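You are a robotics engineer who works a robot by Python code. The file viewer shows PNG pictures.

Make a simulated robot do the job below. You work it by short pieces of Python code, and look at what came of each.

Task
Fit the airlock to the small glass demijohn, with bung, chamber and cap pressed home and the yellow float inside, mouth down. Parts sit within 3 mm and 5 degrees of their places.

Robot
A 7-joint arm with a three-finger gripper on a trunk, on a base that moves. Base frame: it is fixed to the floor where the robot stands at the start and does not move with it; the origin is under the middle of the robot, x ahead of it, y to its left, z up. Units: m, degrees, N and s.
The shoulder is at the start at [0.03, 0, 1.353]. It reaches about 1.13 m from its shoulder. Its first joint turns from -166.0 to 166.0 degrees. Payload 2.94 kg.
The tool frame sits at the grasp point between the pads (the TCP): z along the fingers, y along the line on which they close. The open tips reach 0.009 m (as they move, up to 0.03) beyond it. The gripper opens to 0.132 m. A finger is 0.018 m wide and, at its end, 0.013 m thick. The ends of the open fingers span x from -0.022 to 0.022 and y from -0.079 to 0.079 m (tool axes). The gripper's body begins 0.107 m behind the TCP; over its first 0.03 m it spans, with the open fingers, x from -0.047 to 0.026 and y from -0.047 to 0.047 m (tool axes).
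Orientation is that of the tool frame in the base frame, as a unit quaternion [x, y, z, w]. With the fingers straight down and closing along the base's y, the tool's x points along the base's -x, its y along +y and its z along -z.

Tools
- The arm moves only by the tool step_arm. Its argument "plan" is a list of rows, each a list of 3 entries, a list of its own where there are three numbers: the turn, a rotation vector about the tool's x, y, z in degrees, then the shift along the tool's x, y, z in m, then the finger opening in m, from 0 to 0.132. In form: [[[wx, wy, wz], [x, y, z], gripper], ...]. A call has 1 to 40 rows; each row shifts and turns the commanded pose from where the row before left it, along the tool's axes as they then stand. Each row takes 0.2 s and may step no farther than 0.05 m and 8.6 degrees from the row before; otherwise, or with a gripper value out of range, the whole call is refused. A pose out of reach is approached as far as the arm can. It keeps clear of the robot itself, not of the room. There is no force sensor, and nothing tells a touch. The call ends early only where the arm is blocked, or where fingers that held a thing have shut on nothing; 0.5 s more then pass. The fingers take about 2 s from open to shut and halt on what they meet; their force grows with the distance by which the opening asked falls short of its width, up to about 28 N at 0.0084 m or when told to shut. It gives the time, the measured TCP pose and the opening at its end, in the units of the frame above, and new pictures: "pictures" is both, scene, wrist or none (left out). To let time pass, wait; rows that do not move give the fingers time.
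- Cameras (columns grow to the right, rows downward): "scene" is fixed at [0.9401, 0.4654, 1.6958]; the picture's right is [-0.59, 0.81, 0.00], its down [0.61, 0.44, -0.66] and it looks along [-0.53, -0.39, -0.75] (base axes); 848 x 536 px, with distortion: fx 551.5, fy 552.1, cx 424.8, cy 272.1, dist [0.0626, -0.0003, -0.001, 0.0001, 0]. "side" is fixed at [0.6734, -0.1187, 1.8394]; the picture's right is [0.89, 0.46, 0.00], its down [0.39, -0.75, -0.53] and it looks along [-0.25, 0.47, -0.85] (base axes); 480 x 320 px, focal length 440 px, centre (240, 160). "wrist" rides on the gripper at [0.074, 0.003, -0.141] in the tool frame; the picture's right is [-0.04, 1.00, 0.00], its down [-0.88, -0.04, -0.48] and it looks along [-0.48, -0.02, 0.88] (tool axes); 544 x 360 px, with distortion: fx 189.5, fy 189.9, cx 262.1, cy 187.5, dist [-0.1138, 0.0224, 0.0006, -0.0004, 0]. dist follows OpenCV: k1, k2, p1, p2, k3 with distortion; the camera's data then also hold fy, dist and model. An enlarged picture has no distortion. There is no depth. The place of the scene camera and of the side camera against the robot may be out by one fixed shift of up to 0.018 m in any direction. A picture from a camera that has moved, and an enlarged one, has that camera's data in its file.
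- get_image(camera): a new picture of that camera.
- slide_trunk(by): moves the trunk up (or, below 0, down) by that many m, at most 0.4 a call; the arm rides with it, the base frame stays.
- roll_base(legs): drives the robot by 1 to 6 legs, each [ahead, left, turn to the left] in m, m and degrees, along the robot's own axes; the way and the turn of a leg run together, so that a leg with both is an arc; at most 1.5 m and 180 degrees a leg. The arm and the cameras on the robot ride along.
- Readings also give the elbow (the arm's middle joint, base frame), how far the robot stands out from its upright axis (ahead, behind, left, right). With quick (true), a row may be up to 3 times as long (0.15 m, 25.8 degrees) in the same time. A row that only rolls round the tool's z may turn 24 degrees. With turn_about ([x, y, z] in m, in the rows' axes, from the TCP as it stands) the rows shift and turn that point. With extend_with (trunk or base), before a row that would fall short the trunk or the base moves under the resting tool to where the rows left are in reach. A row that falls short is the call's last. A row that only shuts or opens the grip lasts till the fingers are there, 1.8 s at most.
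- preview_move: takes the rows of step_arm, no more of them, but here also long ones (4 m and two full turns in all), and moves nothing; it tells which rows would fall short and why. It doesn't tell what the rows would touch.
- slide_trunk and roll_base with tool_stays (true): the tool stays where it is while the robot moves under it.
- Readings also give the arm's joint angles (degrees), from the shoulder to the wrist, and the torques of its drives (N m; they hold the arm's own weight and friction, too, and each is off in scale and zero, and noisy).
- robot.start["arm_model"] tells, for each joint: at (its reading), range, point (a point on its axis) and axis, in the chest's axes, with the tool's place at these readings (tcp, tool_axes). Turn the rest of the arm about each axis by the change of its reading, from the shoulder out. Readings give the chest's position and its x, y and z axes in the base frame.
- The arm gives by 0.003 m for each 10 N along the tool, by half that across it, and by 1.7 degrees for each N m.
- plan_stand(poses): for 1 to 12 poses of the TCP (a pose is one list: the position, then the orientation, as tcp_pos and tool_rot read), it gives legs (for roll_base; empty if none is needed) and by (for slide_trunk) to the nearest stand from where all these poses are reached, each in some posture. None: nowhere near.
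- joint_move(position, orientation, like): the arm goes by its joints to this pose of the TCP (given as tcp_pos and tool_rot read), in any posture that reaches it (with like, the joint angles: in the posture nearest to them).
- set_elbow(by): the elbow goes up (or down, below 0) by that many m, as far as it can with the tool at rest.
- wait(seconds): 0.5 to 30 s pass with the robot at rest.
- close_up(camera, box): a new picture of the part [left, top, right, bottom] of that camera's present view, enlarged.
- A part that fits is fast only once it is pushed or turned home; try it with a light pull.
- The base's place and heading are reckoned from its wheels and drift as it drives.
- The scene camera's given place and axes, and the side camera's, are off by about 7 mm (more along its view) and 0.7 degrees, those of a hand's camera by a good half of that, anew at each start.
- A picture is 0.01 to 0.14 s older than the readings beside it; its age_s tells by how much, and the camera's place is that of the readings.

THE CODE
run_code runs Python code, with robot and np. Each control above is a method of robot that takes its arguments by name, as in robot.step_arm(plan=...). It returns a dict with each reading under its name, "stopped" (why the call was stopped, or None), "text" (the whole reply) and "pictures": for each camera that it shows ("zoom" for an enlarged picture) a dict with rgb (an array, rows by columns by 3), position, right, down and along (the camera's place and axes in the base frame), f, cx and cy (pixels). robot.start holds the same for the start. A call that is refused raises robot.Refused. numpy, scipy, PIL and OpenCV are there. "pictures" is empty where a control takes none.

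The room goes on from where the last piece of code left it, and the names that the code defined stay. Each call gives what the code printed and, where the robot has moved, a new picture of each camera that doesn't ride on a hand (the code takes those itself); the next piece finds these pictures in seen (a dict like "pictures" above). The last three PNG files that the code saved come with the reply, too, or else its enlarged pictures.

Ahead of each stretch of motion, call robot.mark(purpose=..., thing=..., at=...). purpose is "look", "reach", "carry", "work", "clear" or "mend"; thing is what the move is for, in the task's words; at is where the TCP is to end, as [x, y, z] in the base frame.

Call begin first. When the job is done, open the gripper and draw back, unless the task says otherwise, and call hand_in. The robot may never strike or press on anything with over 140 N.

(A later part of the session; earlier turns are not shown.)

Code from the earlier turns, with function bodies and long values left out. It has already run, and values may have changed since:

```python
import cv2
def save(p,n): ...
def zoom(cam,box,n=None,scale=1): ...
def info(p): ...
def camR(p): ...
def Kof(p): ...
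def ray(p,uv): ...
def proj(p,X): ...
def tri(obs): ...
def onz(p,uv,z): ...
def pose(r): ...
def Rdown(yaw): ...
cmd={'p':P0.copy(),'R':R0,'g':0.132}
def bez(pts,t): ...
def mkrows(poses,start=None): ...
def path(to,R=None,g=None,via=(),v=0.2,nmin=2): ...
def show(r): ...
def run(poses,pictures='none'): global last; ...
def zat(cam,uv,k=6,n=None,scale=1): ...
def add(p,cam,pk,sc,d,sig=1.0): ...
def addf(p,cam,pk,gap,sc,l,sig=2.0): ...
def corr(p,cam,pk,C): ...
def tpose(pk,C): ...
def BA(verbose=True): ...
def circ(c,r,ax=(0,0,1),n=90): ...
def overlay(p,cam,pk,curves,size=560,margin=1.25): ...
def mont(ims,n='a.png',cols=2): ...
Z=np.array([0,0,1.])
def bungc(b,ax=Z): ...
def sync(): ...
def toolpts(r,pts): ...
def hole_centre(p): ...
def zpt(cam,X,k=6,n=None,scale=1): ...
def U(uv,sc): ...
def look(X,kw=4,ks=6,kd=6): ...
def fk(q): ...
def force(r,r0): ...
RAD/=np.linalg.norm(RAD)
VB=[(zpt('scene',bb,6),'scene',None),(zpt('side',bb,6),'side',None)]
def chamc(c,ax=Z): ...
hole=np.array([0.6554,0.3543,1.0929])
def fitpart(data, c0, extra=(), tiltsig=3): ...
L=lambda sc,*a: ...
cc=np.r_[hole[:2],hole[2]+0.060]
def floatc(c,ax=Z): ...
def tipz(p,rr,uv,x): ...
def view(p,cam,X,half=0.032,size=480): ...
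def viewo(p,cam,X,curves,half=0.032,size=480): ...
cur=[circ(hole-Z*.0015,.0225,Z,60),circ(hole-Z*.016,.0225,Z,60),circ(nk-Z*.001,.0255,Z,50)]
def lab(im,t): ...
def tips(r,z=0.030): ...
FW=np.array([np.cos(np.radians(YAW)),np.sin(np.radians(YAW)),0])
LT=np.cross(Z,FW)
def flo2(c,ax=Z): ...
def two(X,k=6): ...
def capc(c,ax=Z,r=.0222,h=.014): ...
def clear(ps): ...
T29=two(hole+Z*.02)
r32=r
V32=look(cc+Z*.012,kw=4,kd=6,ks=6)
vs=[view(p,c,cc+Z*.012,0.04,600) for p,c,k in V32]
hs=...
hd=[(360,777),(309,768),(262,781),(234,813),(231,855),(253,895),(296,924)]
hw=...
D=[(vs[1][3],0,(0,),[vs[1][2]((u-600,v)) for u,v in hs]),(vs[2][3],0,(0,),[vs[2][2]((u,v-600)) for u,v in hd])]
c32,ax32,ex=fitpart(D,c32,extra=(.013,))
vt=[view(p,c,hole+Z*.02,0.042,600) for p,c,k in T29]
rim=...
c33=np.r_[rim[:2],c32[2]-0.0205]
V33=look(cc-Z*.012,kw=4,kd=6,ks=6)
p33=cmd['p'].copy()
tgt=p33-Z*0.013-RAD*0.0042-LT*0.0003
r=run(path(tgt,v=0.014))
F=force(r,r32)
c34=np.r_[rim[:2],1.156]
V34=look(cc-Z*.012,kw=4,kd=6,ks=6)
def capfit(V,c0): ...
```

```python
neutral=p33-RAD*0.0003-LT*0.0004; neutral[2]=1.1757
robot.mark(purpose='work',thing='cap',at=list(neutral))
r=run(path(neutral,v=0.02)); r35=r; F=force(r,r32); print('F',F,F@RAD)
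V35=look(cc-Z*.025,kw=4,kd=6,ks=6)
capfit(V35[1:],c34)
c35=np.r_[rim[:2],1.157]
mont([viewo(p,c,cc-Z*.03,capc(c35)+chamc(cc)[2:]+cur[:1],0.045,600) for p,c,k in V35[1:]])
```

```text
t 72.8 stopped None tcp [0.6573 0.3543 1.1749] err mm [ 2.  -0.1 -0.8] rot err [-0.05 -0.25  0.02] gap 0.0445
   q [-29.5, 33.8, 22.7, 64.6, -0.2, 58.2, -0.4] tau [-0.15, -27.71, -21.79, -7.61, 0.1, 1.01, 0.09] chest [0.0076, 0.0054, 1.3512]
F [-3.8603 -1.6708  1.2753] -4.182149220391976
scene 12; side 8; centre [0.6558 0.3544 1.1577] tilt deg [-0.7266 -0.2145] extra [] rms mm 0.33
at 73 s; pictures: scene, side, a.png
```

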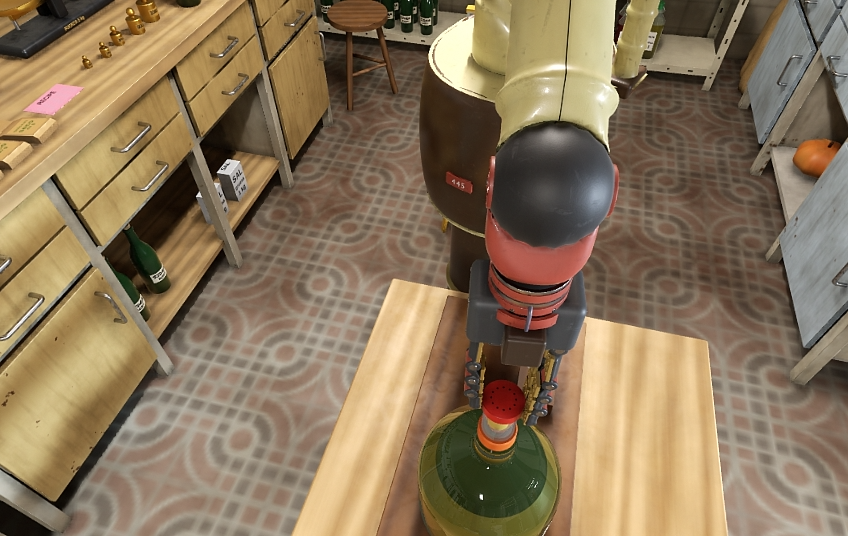

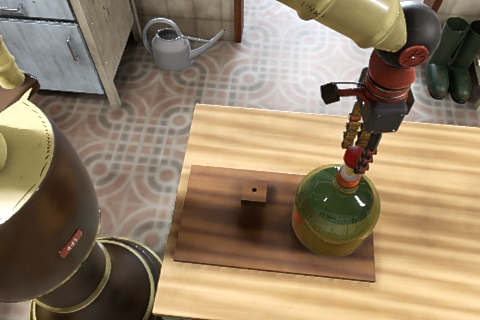

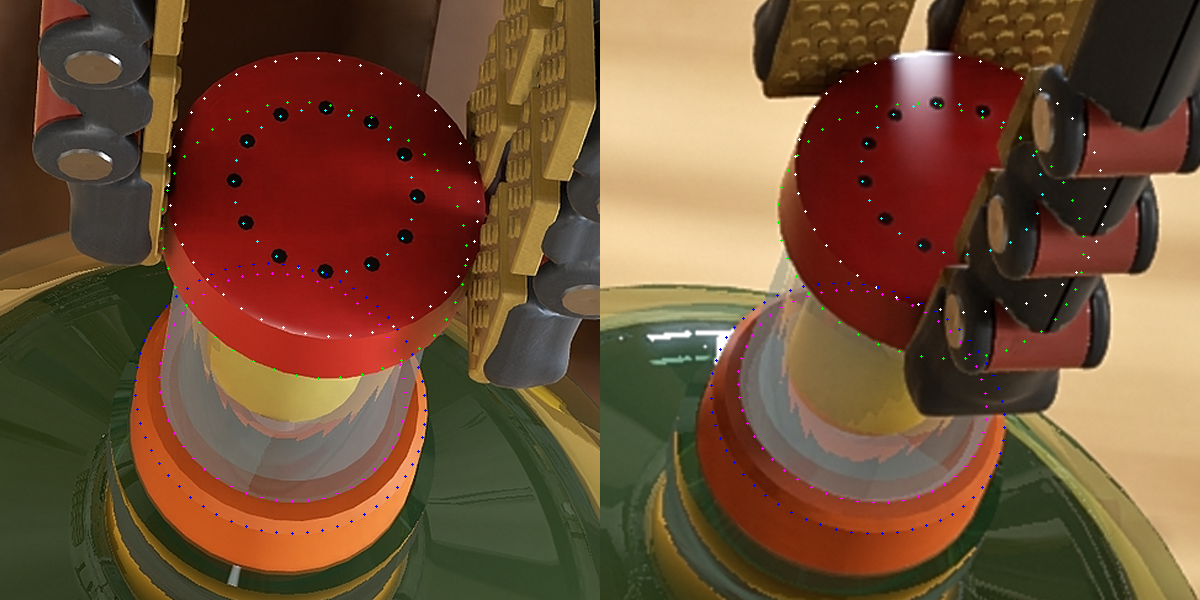

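```python
tgt=neutral+Z*0.0014+RAD*0.001
robot.mark(purpose='work',thing='cap',at=list(tgt))
r=run(path(tgt,v=0.01)); r36=r; F=force(r,r32); print('F',F,F@RAD)
V36=two(cc-Z*.025)
capfit(V36,c34)
mont([viewo(p,c,cc-Z*.03,capc(c35)+chamc(cc)[2:]+cur[:1],0.045,600) for p,c,k in V36])
```

```text
t 73.4 stopped None tcp [0.6574 0.3544 1.1749] err mm [ 1.2 -0.5 -2.2] rot err [-0.05 -0.25 -0.09] gap 0.0445
   q [-29.5, 33.8, 22.7, 64.6, -0.2, 58.3, -0.3] tau [-0.17, -30.35, -23.97, -9.13, 0.04, 0.94, 0.06] chest [0.008, 0.0055, 1.3513]
F [-3.5918 -1.6805  4.9295] -3.953373708665202
scene 12; side 7; centre [0.6555 0.3544 1.1573] tilt deg [0.3388 1.0375] extra [] rms mm 0.18
at 73 s; pictures: scene, side, a.png
```

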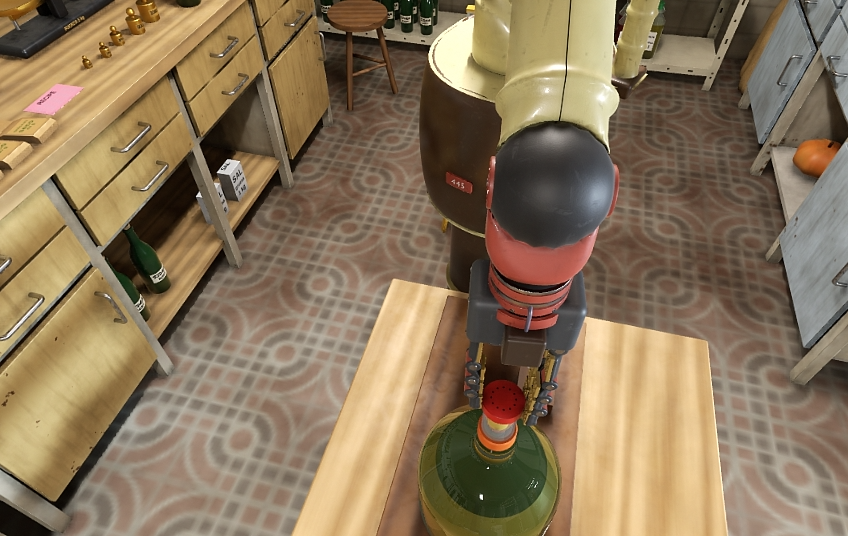

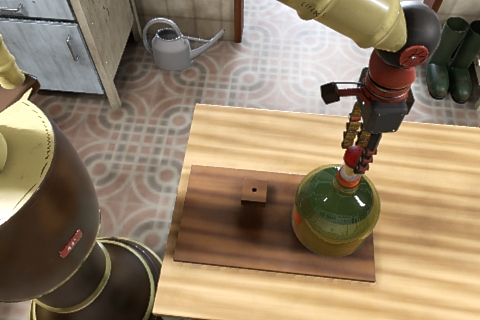

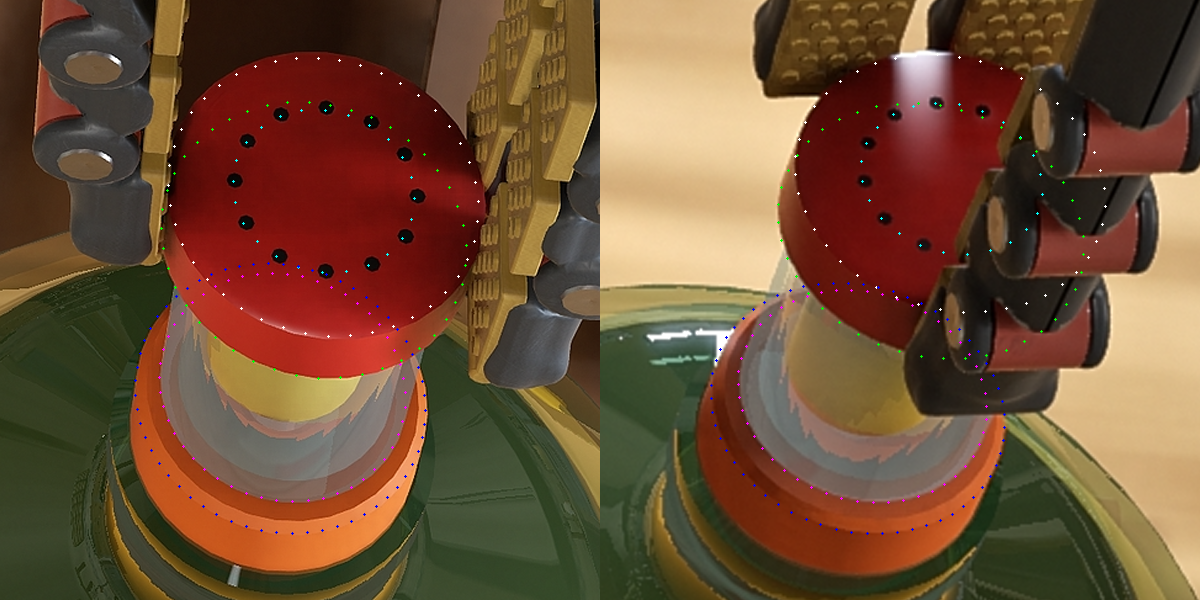

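```python
n2_=cmd['p']-Z*0.0026
robot.mark(purpose='clear',thing='cap',at=list(n2_))
r=run([(n2_,cmd['R'],0.0),(n2_,cmd['R'],0.075)]); r37=r
V37=two(cc-Z*.025)
capfit(V37,c34)
mont([viewo(p,c,cc-Z*.03,capc(c35)+chamc(cc)[2:]+cur[:1],0.045,600) for p,c,k in V36+V37])
```

```text
t 74.7 stopped None tcp [0.6559 0.3551 1.174 ] err mm [-0.3  0.2 -0.5] rot err [-0.08 -0.14 -0.09] gap 0.0743
   q [-29.6, 34.1, 22.6, 64.4, -0.2, 58.5, -0.3] tau [0.7, -27.85, -22.9, -8.51, 0.07, -0.18, 0.06] chest [0.0072, 0.0052, 1.3513]
scene 12; side 12; centre [0.6558 0.3542 1.1573] tilt deg [ 3.251  -0.9371] extra [] rms mm 0.6
at 75 s; pictures: scene, side, a.png
```

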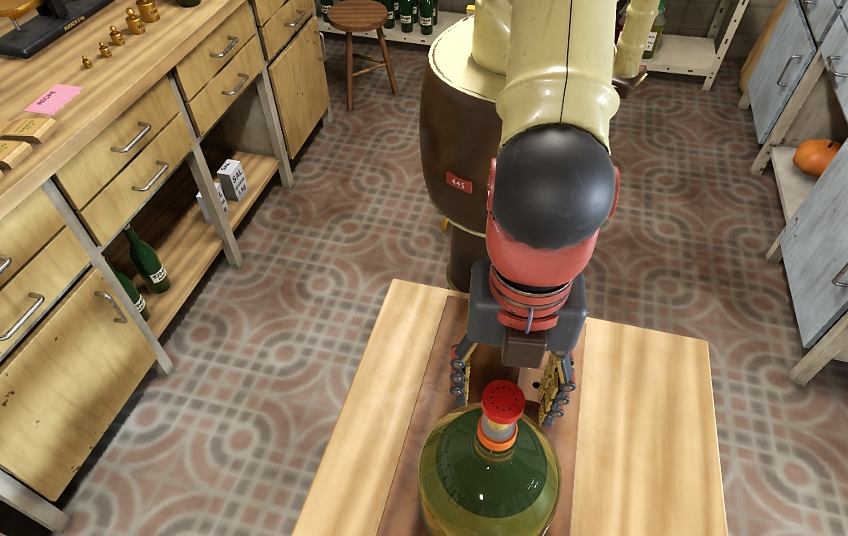

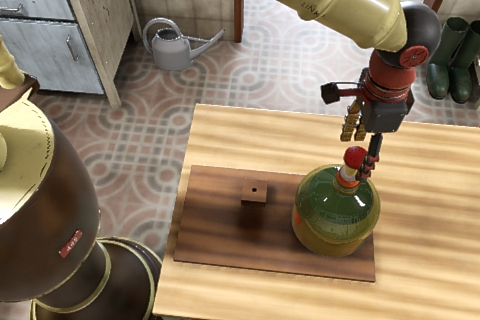

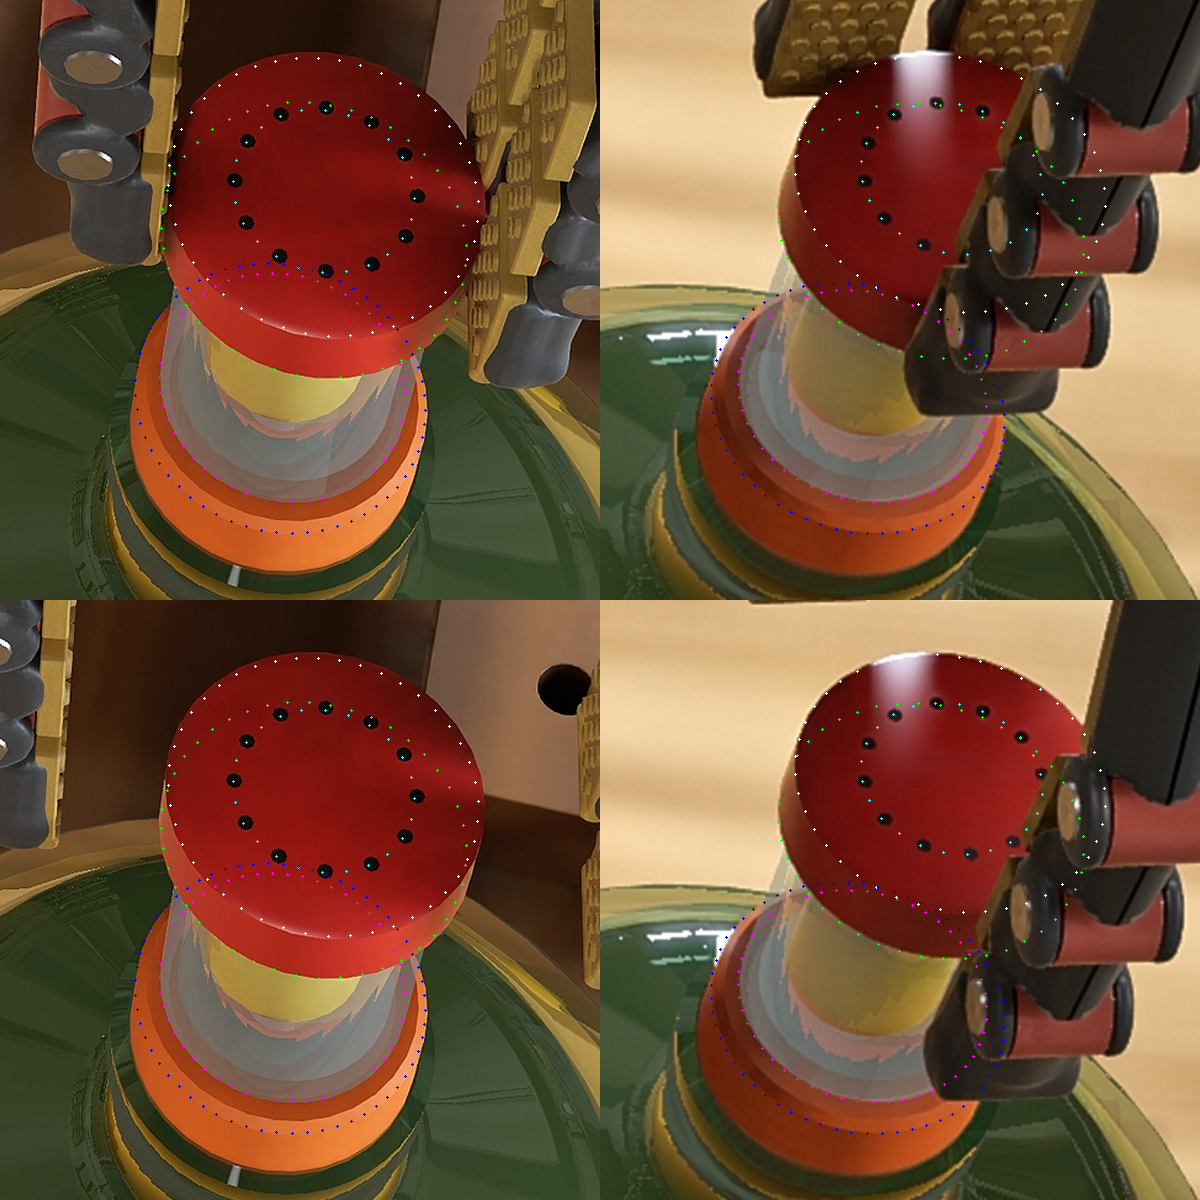

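```python
tgt=cmd['p']-FW*0.19+Z*0.065
robot.mark(purpose='clear',thing='airlock',at=list(tgt))
r=run(path(tgt,via=[cmd['p']+Z*0.06-FW*0.02],g=0.132,v=0.18)); r38=r
V38=look(cc-Z*.03,kw=4,kd=6,ks=6)
capfit(V38,c35)
ff=np.r_[rim[:2],rim[2]-0.0115]
mont([viewo(p,c,cc-Z*.03,capc(c35)[1:]+floatc(ff)[1:]+chamc(cc)[2:]+cur[:1],0.052,640) for p,c,k in V38])
mont([viewo(p,c,hole-Z*.012,cur,0.03,440) for p,c,k in two(hole)+VB],'b.png')
```

```text
t 77.4 stopped None tcp [0.4907 0.2591 1.2389] err mm [-1.  -0.8 -0.6] rot err [-0.16 -0.28  0.02] gap 0.1314
   q [-29.4, 3.6, 30.6, 94.7, -0.2, 50.8, -0.5] tau [0.45, -18.18, -19.54, -7.83, 0.03, 0.04, 0.05] chest [0.0041, 0.0047, 1.351]
wrist 3; scene 12; side 12; centre [0.6556 0.3544 1.1572] tilt deg [0.9526 0.0369] extra [] rms mm 0.27
at 77 s; pictures: scene, side, a.png, b.png
```

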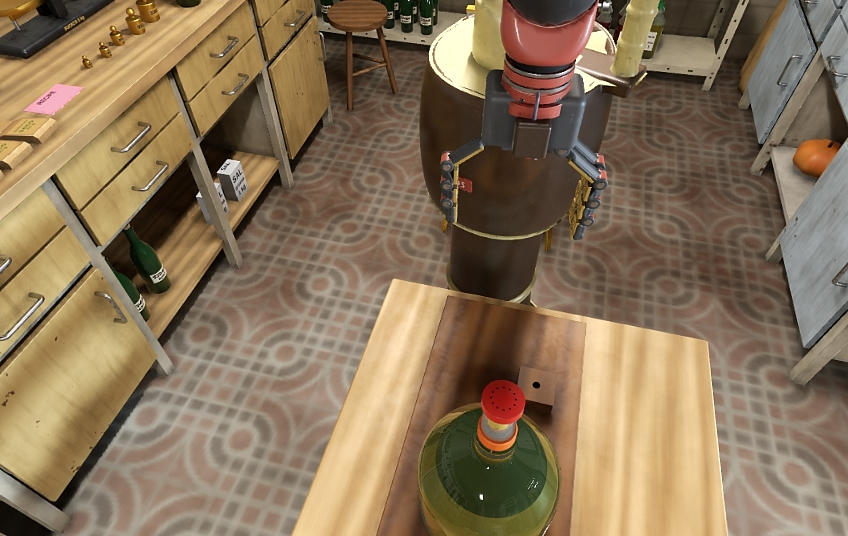

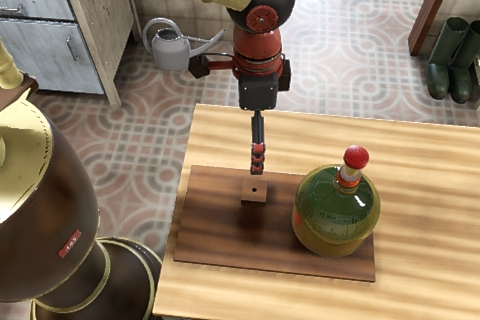

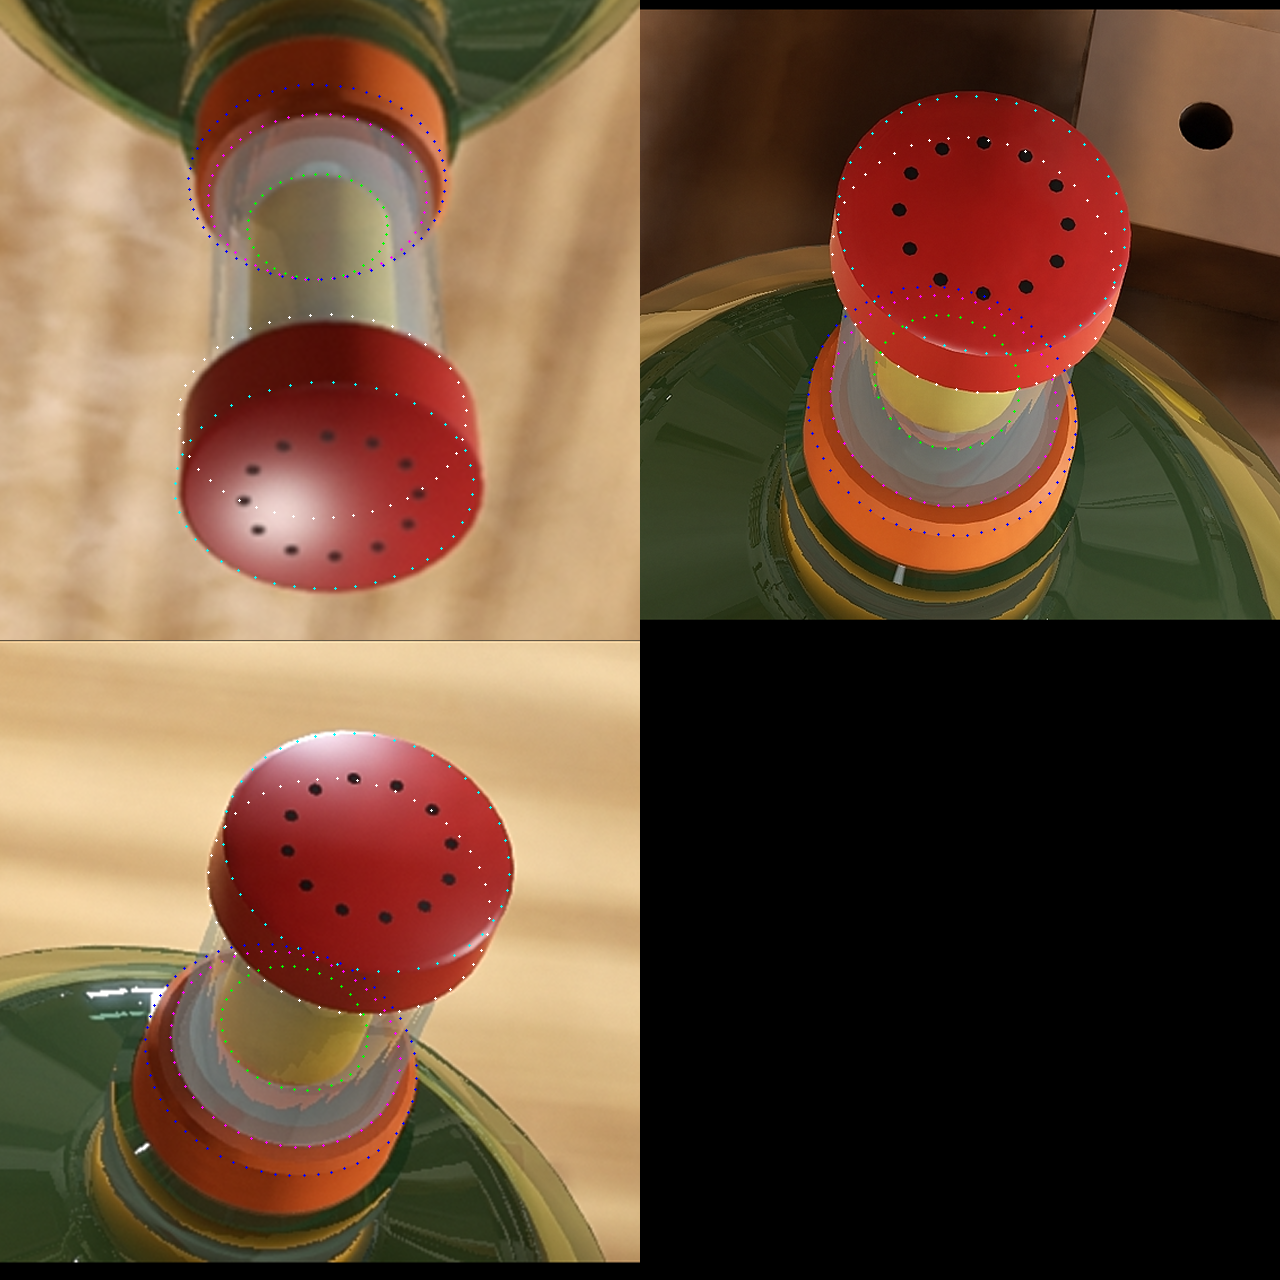

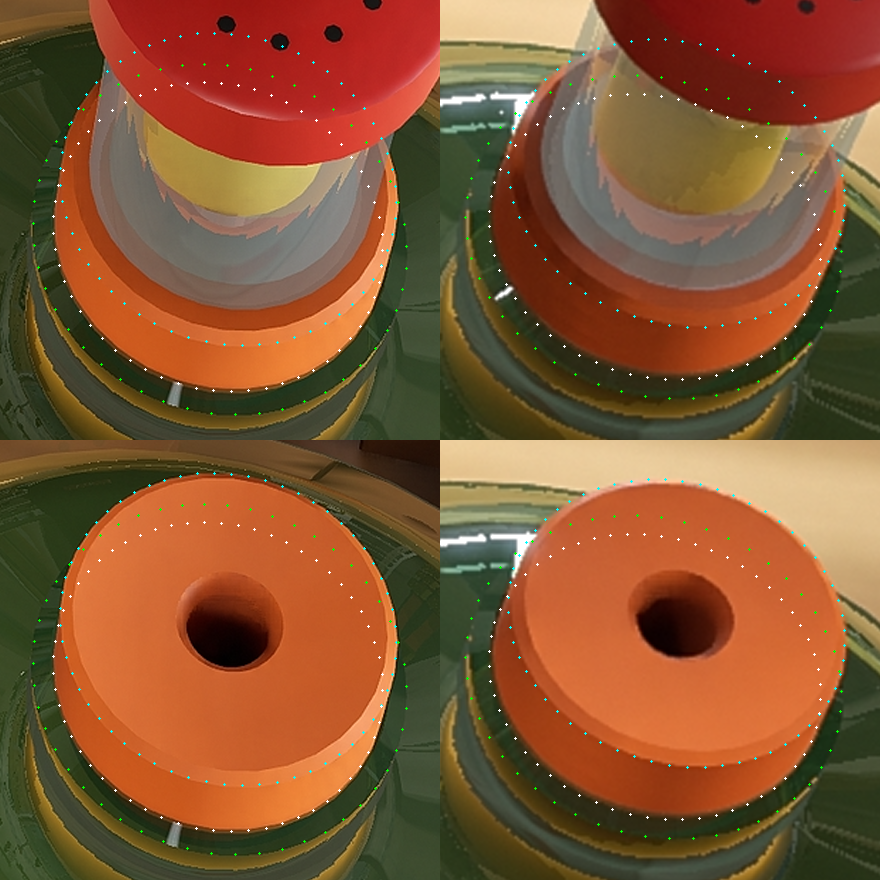

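```python
sc=lambda *a:[vt[0][2](u) for u in a]; sd=lambda *a:[vt[1][2]((u-600,v)) for u,v in a]
ft,axf,ex=fitpart([(vt[0][3],0,(0,),sc((314,115),(241,178),(397,190),(324,255))),(vt[1][3],0,(0,),sd((930,127),(861,183),(1015,203))),
 (vt[0][3],(1,),.012,sc((298,398),(207,313),(240,377),(360,371))),(vt[1][3],(1,),.012,sd((890,409),(797,332),(825,384),(950,387)))],ff,extra=(.0105,.04))
print('top-rim',ft-rim,'mouth-rim',ft-axf*ex[1]-rim)
mont([viewo(p,c,hole+Z*.02,[circ(ft,ex[0],axf,36),circ(ft-axf*ex[1],.012,axf,36)],0.042,560) for p,c,k in T29+two(hole+Z*.02)])
```

```text
centre [0.6545 0.3529 1.1433] tilt deg [-0.4142 -0.4297] extra [0.0104 0.0386] rms mm 0.2
top-rim [-0.0011 -0.0014 -0.0098] mouth-rim [-0.0008 -0.0011 -0.0483]
at 77 s; pictures: a.png
```

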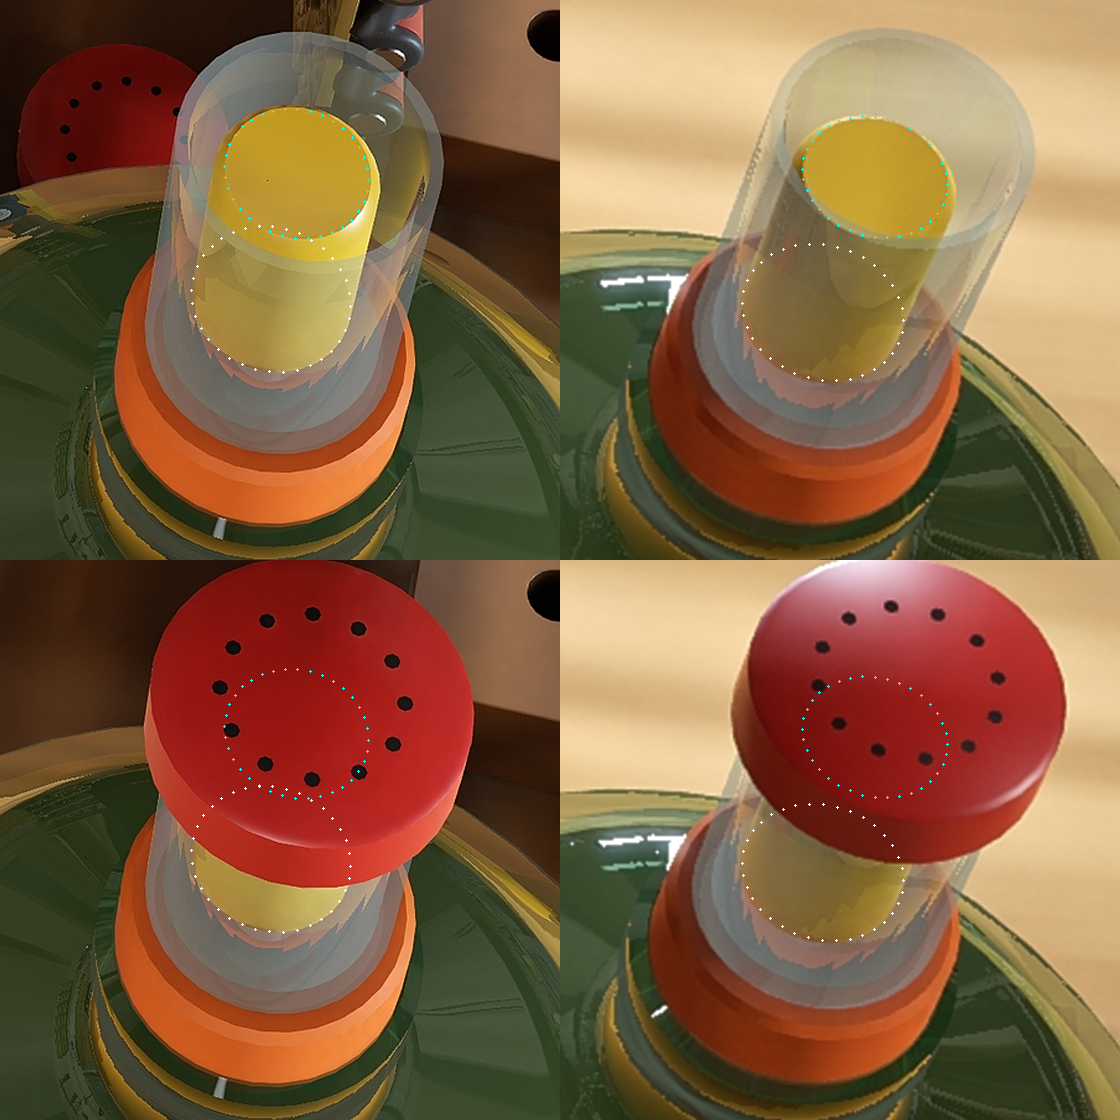

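Request:
hand_in()

```text
Handed in.
```

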